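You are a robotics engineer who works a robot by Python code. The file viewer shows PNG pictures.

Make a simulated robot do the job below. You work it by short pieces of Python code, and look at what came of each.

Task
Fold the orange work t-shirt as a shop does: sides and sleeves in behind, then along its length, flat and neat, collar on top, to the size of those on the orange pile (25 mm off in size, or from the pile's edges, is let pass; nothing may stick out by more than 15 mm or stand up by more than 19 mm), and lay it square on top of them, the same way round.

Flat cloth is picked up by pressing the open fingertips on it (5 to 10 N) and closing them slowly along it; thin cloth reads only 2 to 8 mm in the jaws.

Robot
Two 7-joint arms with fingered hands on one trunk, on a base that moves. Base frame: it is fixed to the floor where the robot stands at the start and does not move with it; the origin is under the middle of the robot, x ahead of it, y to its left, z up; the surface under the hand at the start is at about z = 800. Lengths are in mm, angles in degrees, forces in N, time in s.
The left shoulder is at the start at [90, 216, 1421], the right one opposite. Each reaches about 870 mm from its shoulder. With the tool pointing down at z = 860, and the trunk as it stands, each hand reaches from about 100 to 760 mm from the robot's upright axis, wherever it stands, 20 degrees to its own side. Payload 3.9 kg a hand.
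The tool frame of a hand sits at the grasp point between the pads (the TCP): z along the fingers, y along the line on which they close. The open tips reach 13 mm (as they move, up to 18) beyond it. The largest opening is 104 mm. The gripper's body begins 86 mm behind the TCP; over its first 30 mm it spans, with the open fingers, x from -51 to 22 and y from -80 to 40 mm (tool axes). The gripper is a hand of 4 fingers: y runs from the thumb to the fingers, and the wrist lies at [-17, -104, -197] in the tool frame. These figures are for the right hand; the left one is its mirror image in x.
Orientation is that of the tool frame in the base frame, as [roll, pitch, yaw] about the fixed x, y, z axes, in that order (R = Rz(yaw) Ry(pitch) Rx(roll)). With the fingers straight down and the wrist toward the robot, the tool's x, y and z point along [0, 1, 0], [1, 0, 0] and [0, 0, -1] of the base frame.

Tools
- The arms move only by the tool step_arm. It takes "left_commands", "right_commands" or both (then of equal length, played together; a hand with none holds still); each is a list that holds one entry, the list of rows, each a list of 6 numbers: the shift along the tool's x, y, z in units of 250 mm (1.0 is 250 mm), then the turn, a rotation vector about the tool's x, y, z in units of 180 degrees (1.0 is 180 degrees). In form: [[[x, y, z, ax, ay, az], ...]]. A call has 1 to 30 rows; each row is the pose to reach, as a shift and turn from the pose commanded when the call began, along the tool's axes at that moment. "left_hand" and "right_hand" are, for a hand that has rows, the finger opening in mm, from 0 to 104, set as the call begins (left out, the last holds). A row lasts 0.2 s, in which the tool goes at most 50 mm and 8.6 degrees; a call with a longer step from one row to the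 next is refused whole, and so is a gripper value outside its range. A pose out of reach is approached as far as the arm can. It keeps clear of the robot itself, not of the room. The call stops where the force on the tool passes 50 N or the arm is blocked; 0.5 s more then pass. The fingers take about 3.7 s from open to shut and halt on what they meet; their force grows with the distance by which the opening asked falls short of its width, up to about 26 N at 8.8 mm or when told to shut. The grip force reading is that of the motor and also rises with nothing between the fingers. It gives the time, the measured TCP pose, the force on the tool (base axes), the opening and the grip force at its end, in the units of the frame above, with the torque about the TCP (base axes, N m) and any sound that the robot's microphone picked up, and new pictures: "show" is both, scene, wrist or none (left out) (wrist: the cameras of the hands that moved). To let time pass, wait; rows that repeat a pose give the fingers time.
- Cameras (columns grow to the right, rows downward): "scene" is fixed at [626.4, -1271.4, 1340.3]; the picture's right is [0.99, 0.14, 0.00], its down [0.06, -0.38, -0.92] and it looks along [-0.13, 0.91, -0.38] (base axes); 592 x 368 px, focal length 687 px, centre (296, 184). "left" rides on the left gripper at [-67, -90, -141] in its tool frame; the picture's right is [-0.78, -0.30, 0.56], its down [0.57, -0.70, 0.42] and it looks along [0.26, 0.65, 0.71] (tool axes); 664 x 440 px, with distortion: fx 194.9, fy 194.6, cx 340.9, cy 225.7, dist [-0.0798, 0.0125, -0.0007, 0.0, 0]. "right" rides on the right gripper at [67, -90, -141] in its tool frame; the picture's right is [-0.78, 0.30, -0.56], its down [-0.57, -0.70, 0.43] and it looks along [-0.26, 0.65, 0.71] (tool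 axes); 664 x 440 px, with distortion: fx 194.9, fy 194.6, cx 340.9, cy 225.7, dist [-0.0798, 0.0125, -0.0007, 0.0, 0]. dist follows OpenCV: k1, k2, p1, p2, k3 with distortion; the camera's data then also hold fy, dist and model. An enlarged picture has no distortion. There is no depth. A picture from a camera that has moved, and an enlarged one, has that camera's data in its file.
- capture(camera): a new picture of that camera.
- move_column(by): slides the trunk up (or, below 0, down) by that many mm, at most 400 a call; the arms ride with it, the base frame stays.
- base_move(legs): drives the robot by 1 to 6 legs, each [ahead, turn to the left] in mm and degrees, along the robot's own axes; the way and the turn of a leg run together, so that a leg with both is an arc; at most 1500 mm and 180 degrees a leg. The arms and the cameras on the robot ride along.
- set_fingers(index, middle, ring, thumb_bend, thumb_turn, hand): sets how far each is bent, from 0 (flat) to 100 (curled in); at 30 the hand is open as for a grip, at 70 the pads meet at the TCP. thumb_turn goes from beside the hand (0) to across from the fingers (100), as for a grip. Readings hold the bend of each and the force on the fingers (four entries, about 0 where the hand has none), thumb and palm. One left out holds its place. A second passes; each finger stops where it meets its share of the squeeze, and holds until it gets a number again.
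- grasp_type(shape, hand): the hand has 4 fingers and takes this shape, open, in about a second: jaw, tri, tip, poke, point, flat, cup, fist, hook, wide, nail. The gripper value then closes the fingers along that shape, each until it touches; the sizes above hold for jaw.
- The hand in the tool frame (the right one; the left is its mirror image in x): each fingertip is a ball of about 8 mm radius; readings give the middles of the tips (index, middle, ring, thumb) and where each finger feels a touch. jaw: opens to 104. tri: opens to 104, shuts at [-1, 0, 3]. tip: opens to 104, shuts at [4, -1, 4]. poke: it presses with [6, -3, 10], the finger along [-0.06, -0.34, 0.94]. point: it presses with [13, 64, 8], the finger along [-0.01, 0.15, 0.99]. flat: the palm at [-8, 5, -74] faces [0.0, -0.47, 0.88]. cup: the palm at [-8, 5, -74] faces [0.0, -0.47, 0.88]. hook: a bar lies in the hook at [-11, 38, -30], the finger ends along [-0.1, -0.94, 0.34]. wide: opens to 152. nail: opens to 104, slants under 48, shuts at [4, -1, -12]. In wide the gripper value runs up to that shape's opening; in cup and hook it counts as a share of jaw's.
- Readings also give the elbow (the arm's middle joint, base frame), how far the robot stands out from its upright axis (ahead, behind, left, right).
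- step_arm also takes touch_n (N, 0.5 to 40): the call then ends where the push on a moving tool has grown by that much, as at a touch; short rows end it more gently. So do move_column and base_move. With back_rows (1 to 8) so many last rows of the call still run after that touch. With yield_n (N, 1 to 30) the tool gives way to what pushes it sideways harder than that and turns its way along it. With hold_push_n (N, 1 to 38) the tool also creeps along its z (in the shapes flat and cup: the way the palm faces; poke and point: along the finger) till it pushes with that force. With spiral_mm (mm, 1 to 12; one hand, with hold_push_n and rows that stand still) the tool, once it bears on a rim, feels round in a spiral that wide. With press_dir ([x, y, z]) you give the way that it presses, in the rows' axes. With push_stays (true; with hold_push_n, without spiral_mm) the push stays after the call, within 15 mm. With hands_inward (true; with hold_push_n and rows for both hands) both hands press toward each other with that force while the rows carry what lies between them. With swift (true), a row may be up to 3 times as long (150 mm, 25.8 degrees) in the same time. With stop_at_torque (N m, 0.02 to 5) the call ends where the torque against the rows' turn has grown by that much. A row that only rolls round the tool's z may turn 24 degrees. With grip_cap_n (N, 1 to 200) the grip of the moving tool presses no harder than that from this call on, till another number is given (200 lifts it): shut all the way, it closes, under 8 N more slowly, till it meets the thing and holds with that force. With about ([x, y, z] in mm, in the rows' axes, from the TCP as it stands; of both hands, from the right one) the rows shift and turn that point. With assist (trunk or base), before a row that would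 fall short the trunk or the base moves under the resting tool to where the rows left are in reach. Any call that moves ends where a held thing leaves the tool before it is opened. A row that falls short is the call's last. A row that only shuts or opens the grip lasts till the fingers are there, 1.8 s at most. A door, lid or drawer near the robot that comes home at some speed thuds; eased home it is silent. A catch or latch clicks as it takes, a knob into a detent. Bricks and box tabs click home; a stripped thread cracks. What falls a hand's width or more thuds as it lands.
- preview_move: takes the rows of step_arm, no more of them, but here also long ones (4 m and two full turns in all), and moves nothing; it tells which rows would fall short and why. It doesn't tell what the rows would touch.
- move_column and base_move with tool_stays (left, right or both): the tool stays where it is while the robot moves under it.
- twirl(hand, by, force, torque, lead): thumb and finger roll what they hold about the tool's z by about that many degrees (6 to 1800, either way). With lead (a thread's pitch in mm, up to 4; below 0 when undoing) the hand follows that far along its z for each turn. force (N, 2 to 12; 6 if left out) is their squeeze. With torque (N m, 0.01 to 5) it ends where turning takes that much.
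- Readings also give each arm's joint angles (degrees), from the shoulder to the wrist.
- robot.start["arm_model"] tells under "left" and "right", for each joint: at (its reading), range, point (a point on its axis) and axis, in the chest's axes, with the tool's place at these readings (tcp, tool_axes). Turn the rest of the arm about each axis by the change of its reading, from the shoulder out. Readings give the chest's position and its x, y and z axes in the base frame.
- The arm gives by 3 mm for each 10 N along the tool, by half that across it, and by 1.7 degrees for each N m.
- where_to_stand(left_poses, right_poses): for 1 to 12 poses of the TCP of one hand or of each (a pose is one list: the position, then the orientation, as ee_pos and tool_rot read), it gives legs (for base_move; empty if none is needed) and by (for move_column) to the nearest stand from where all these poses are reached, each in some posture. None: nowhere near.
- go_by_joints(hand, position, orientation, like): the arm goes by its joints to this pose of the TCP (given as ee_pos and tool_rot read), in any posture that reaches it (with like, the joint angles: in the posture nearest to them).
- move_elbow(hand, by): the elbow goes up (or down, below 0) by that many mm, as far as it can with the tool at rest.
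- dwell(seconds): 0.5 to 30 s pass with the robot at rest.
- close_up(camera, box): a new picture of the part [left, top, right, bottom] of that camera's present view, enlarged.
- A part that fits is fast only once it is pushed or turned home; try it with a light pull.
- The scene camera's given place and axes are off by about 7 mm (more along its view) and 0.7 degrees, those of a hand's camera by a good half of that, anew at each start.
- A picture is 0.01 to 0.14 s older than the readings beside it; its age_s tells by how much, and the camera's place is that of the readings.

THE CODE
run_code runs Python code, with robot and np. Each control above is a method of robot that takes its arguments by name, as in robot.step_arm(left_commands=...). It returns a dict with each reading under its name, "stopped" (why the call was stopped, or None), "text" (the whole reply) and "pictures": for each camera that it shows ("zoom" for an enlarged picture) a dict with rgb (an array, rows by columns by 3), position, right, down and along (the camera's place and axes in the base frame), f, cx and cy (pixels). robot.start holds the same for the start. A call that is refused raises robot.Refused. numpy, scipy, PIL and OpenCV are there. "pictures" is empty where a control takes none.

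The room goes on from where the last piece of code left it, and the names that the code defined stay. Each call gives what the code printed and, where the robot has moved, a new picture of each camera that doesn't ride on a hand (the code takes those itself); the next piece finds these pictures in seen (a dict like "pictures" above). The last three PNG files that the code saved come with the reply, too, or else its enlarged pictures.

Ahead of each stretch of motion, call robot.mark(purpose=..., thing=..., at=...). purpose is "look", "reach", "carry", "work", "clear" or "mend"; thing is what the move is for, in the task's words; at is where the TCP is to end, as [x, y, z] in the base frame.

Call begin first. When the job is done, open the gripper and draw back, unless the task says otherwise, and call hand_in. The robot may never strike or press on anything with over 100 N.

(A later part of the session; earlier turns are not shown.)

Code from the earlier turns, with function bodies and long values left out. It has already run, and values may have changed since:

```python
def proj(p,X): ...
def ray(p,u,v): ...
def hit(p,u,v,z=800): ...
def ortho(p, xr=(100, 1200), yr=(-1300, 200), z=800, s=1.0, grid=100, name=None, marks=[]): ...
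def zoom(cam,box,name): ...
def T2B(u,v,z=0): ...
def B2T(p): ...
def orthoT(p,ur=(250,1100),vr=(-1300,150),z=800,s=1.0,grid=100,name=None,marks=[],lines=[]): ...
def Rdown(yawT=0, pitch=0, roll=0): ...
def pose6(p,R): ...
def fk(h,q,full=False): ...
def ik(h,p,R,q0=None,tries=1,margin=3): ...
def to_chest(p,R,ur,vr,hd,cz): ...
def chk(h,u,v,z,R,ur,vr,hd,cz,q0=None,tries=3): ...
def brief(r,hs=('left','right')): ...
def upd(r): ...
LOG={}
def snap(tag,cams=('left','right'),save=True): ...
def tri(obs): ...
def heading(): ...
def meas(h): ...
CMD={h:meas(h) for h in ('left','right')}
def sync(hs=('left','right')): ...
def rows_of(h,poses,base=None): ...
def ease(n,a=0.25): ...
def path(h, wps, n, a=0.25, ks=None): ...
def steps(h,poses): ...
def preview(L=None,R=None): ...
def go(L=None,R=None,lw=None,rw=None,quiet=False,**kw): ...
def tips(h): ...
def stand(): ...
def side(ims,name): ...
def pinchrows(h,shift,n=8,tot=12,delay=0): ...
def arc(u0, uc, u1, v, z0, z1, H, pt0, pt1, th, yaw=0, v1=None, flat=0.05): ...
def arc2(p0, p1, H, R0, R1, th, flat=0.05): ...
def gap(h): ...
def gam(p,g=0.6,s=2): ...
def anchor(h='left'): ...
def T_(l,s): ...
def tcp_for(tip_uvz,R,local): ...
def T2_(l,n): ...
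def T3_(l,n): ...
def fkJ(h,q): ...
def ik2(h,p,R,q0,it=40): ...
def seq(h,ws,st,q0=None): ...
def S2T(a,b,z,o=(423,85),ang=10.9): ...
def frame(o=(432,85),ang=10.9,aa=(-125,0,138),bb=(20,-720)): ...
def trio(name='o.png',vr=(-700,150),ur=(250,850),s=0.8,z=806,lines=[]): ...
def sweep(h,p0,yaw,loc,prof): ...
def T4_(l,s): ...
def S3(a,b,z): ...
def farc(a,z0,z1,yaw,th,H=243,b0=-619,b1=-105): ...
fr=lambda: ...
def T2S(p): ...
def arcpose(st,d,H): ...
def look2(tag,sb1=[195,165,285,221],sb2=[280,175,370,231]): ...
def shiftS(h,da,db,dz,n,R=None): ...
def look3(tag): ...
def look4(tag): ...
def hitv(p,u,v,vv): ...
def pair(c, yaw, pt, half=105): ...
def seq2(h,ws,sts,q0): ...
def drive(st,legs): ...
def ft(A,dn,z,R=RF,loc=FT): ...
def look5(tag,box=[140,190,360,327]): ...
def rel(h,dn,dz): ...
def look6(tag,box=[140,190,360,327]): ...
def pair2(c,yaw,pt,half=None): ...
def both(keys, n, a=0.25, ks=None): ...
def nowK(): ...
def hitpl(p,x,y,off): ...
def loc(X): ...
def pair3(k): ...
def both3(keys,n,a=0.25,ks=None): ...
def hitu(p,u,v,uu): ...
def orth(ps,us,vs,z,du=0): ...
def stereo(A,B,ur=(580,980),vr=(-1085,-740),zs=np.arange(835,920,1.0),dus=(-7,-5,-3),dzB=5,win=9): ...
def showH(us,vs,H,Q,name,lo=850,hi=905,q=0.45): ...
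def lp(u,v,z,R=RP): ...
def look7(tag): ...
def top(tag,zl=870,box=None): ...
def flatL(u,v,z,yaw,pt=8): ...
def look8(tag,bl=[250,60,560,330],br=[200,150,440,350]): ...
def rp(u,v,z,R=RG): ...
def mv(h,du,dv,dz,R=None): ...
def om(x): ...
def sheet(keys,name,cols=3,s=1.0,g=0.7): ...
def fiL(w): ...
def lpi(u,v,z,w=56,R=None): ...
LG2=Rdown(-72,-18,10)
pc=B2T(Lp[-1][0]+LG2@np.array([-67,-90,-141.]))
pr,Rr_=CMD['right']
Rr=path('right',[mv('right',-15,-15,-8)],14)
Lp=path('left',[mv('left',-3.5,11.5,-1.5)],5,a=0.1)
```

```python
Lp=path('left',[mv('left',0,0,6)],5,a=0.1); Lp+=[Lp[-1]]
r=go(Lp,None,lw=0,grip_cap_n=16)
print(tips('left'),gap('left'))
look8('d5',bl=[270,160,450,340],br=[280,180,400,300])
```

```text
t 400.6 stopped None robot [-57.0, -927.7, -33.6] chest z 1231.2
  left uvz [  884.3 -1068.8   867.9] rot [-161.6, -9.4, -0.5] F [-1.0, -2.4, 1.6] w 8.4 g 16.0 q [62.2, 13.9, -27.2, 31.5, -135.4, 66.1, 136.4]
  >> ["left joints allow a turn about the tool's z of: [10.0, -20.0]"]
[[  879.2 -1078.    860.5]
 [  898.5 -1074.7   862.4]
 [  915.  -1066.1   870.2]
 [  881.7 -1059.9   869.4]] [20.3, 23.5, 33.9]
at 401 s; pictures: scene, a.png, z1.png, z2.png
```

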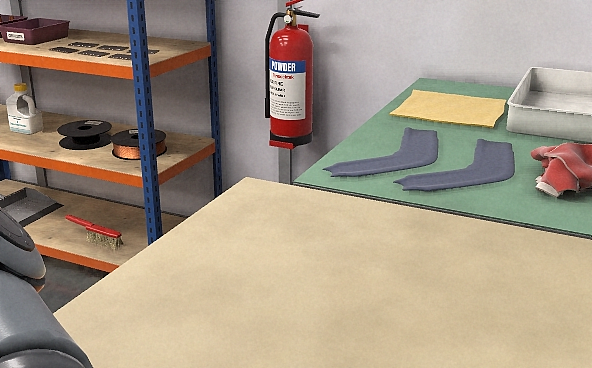

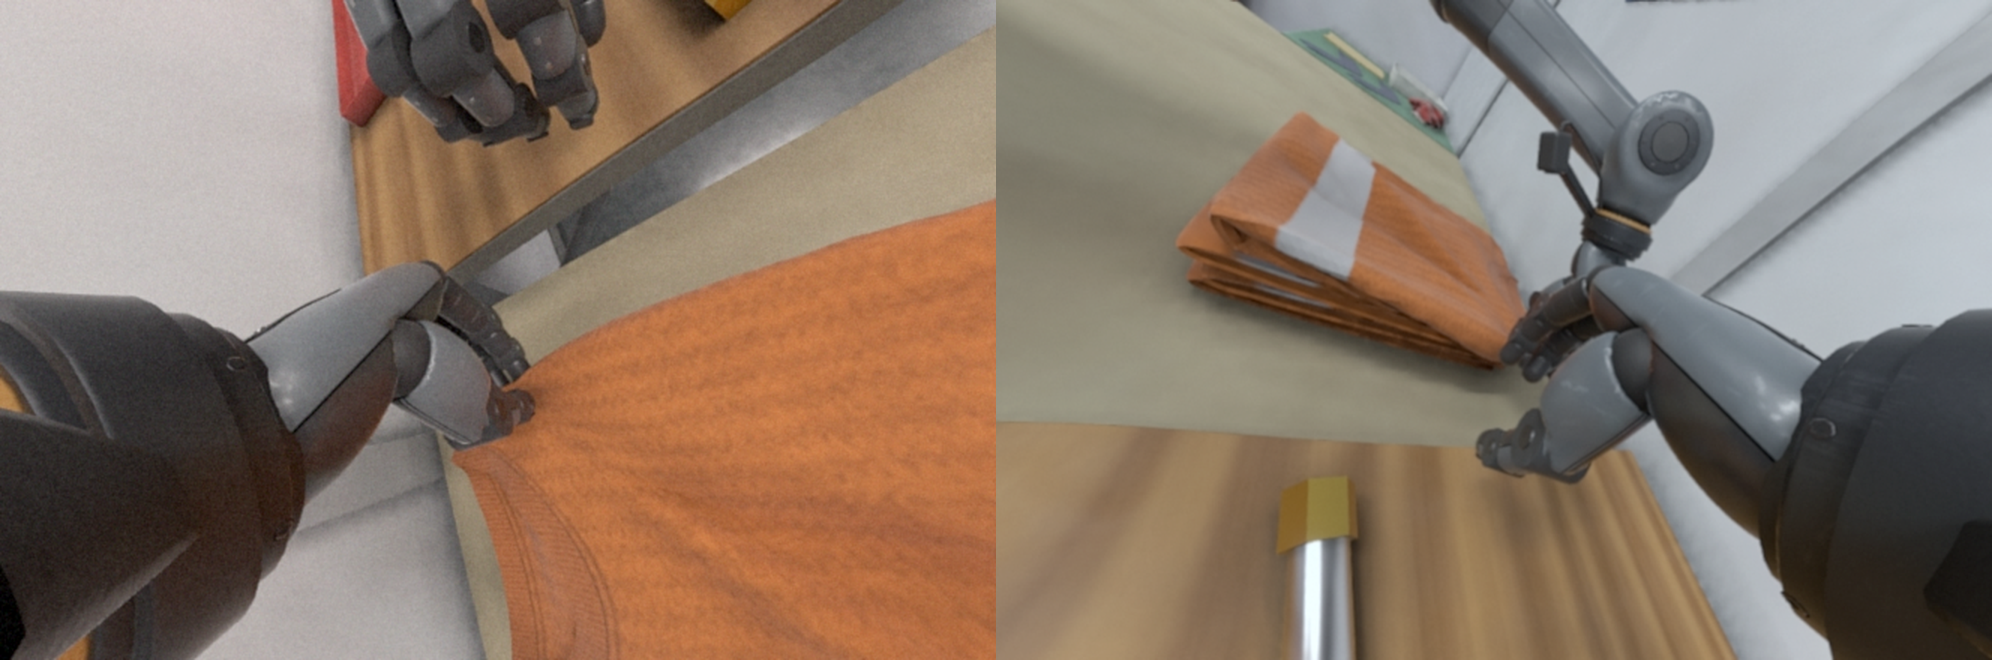

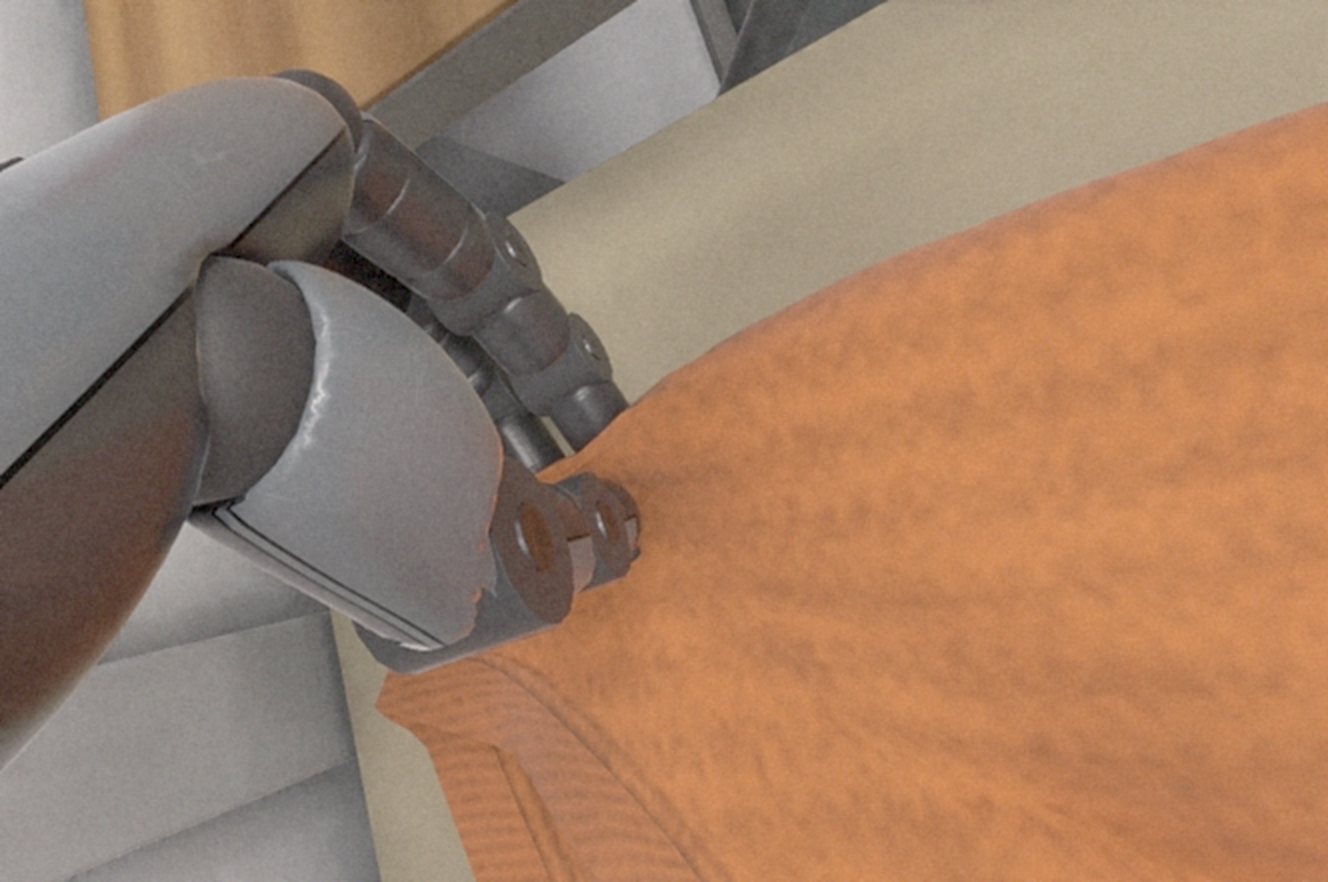

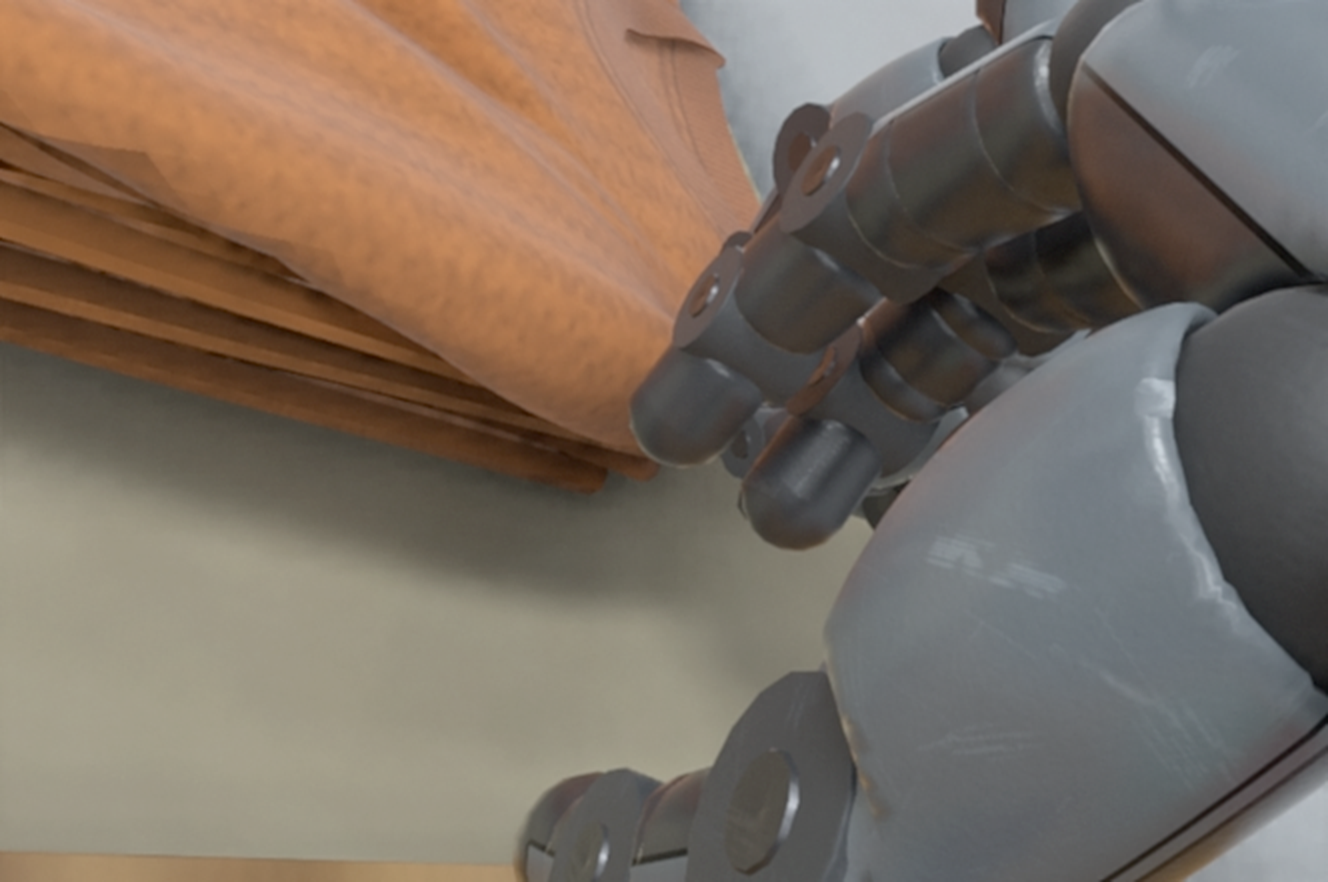

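```python
robot.mark(purpose='mend',thing='orange work t-shirt: hold its right shoulder up',at=[float(x) for x in T2B(845,-975,975)])
Lp=path('left',[mv('left',-3,1,22),((868,-1045,935),Rdown(-70,-8,6))],10)
preview(Lp,None)
r=go(Lp,None)
print(tips('left'),gap('left'))
look8('d6',bl=[270,160,450,340],br=[200,100,400,300])
```

```text
L steps [10.7  2. ]
every row is in reach
left fingertips at the last pose, as now bent (base frame): [[553.0, -1247.0, 930.0], [572.0, -1247.0, 931.0], [590.0, -1242.0, 936.0], [559.0, -1228.0, 936.0]]
t 403.0 stopped None robot [-57.0, -927.7, -33.6] chest z 1231.3
  left uvz [  868.5 -1045.1   934.9] rot [-171.7, -5.9, 3.5] F [0.2, -0.6, -0.1] w 4.4 g 15.5 q [52.3, 25.8, -25.2, 58.1, -126.5, 72.1, 144.9]
  >> ["left joints allow a turn about the tool's z of: [40.0, -20.0]"]
[[  864.9 -1053.7   929.2]
 [  882.7 -1049.3   930.9]
 [  897.7 -1038.3   935.9]
 [  865.1 -1035.4   934.1]] [19.0, 22.7, 32.9]
at 403 s; pictures: scene, a.png, z1.png, z2.png
```

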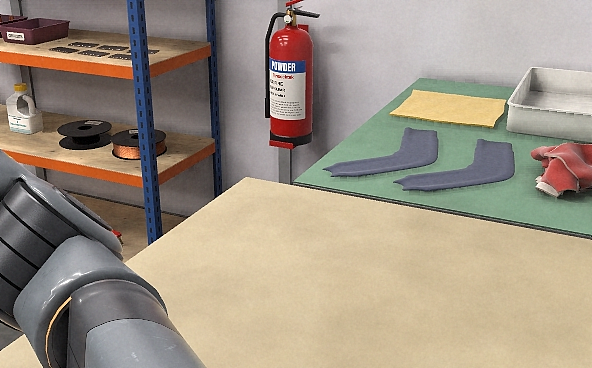

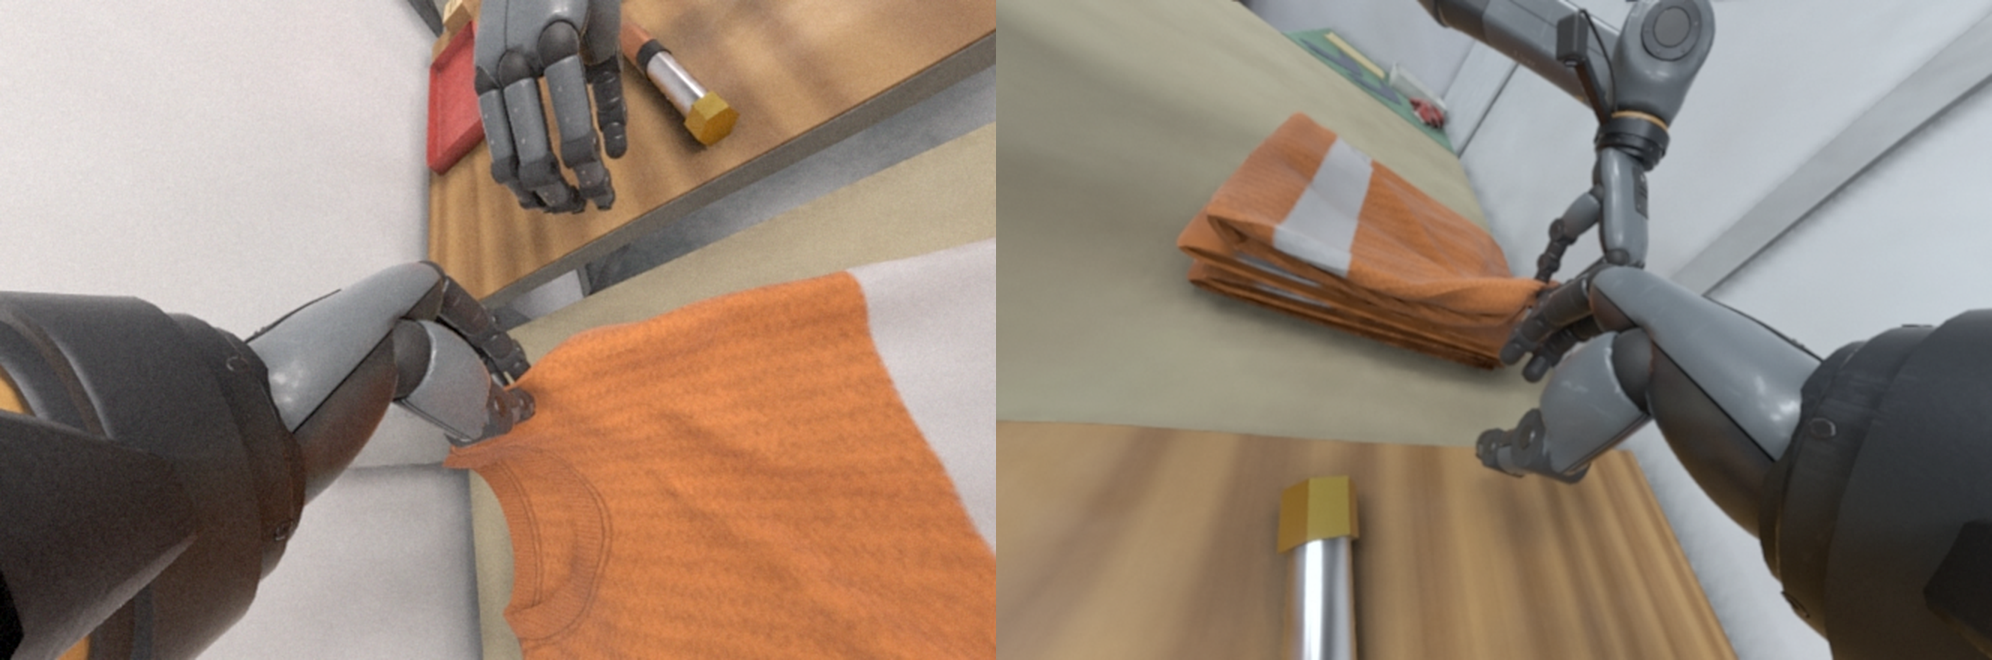

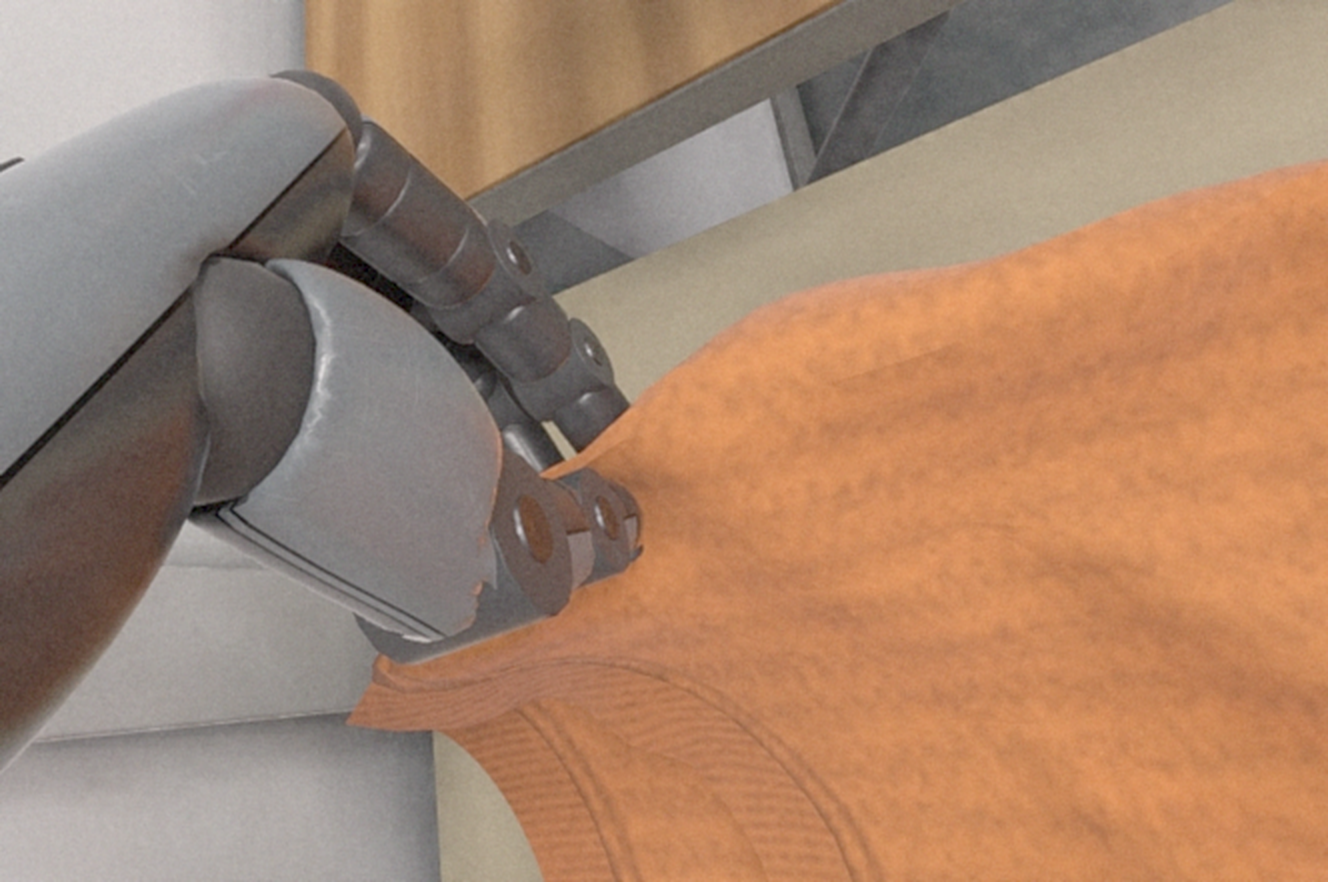

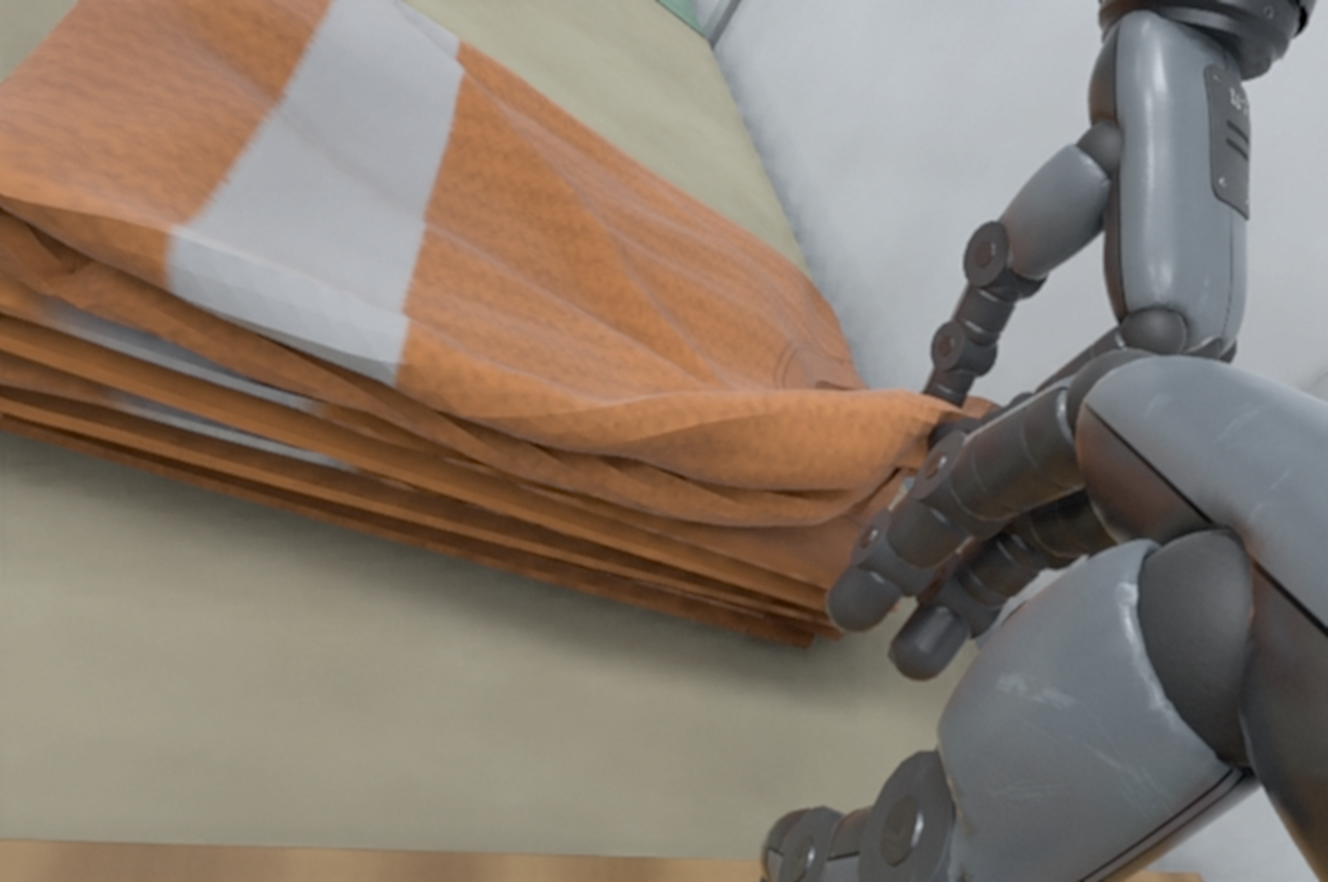

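```python
LOG['d6_r2']=zoom('right',[260,160,380,260],'z2.png'); gam(LOG['d6_r2'],0.5,2).save('z2.png')
LOG['d6_r3']=zoom('right',[190,130,310,230],'z1.png'); gam(LOG['d6_r3'],0.5,2).save('z1.png')
LOG['d6_r4']=zoom('right',[115,100,235,200],'a.png'); gam(LOG['d6_r4'],0.5,2).save('a.png')
```

```text
at 403 s; pictures: z2.png, z1.png, a.png
```

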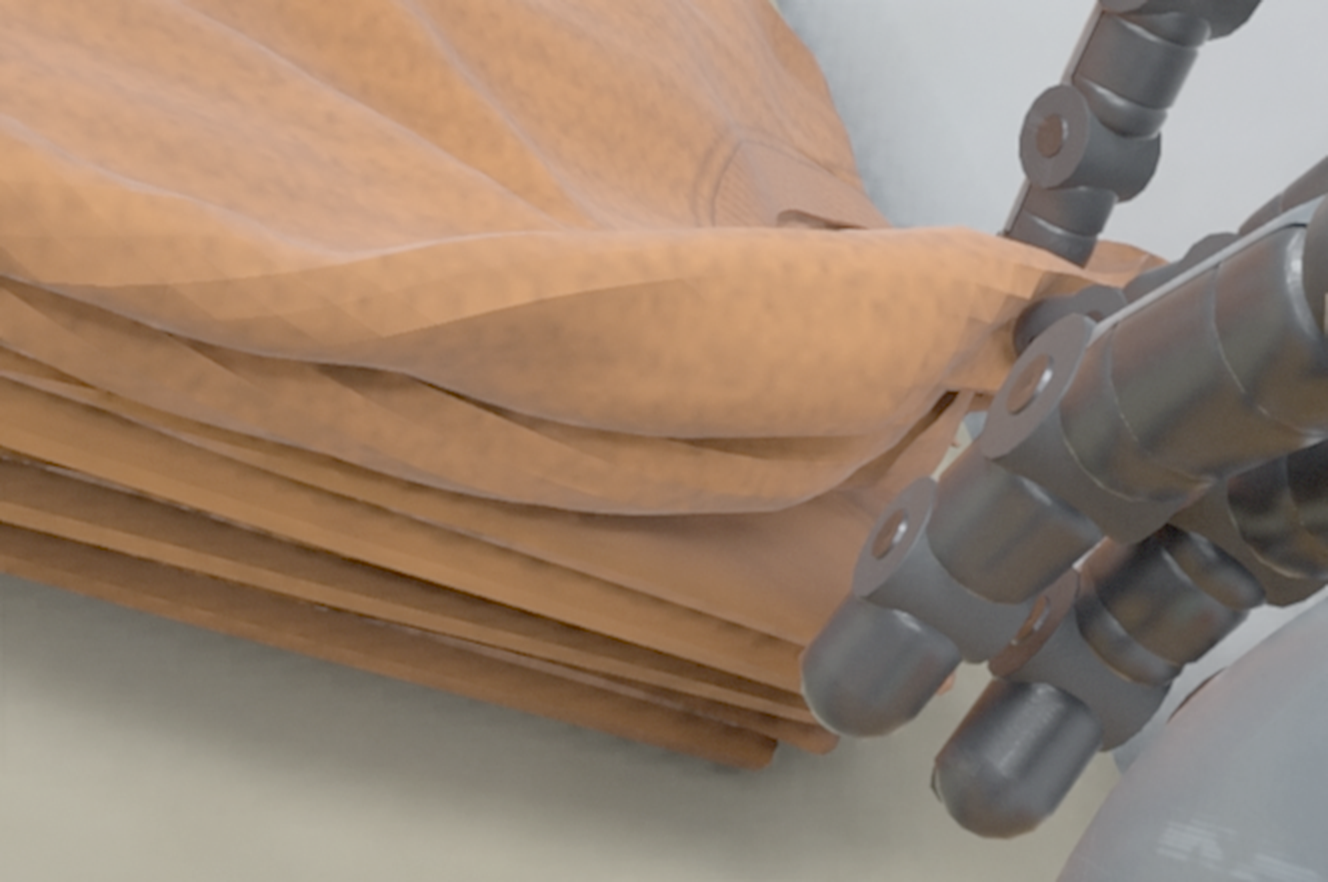

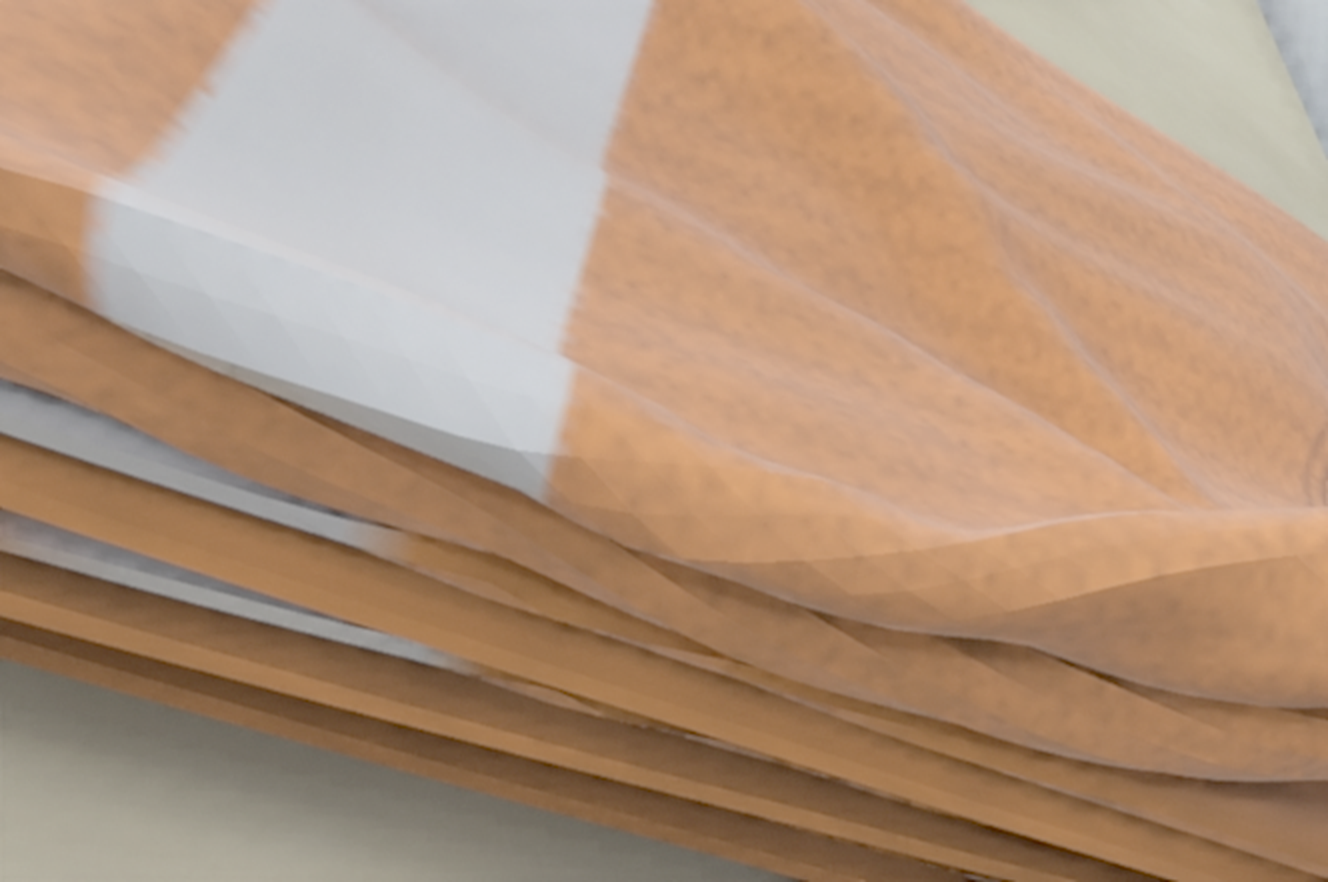

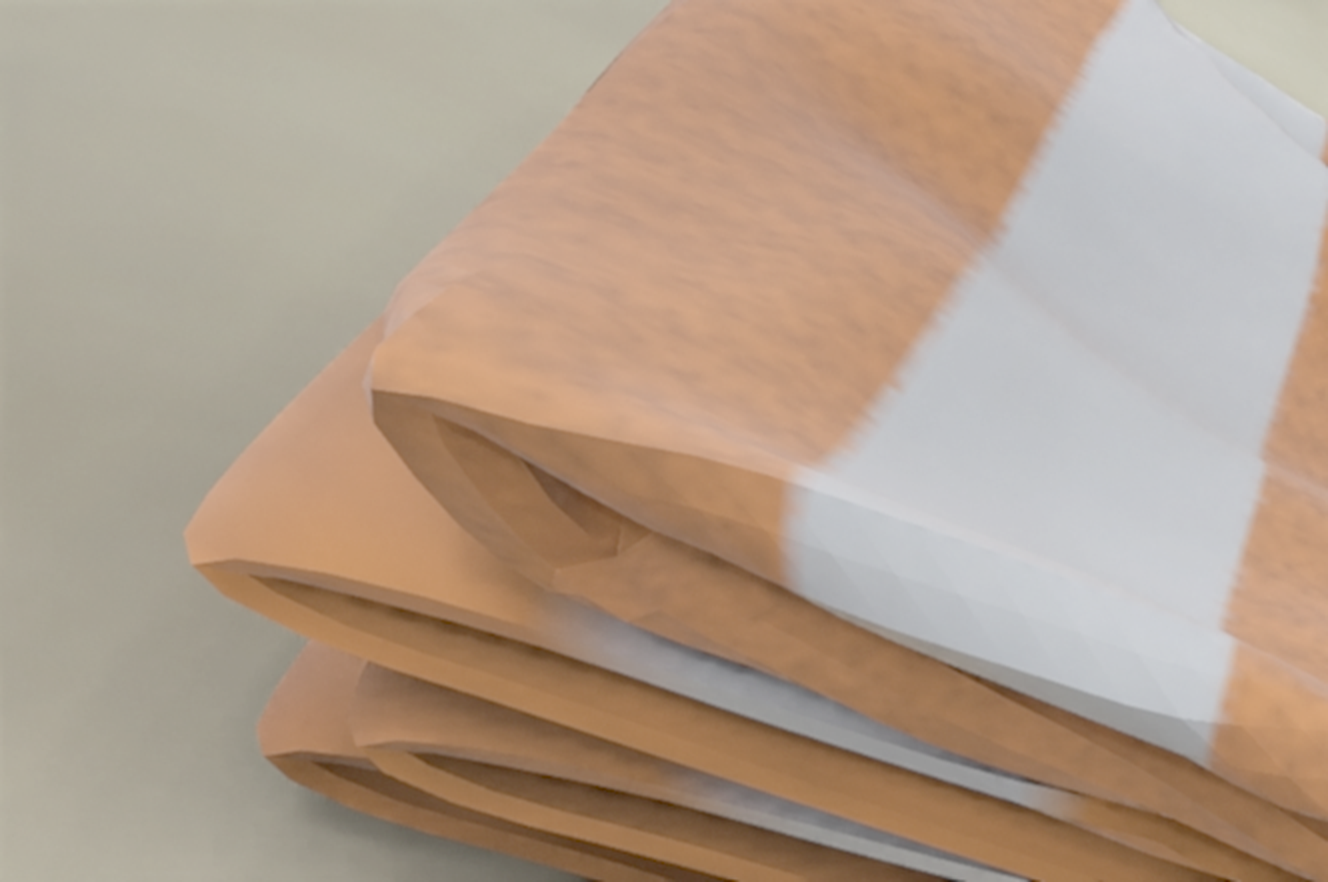

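```python
sheet(['68_left','68_right','77_left','77_right','80_left','80_right','82_left','82_right','83_left'],'a.png')
sheet(['83_right','84_left','84_right','85_left','85_right','86_left','86_right','88_left','88_right'],'z1.png')
sheet(['68_s','72_s','82_s','83_s','84_s','85_s','88_s','88_s2'],'z2.png')
```

```text
at 403 s; pictures: a.png, z1.png, z2.png
```

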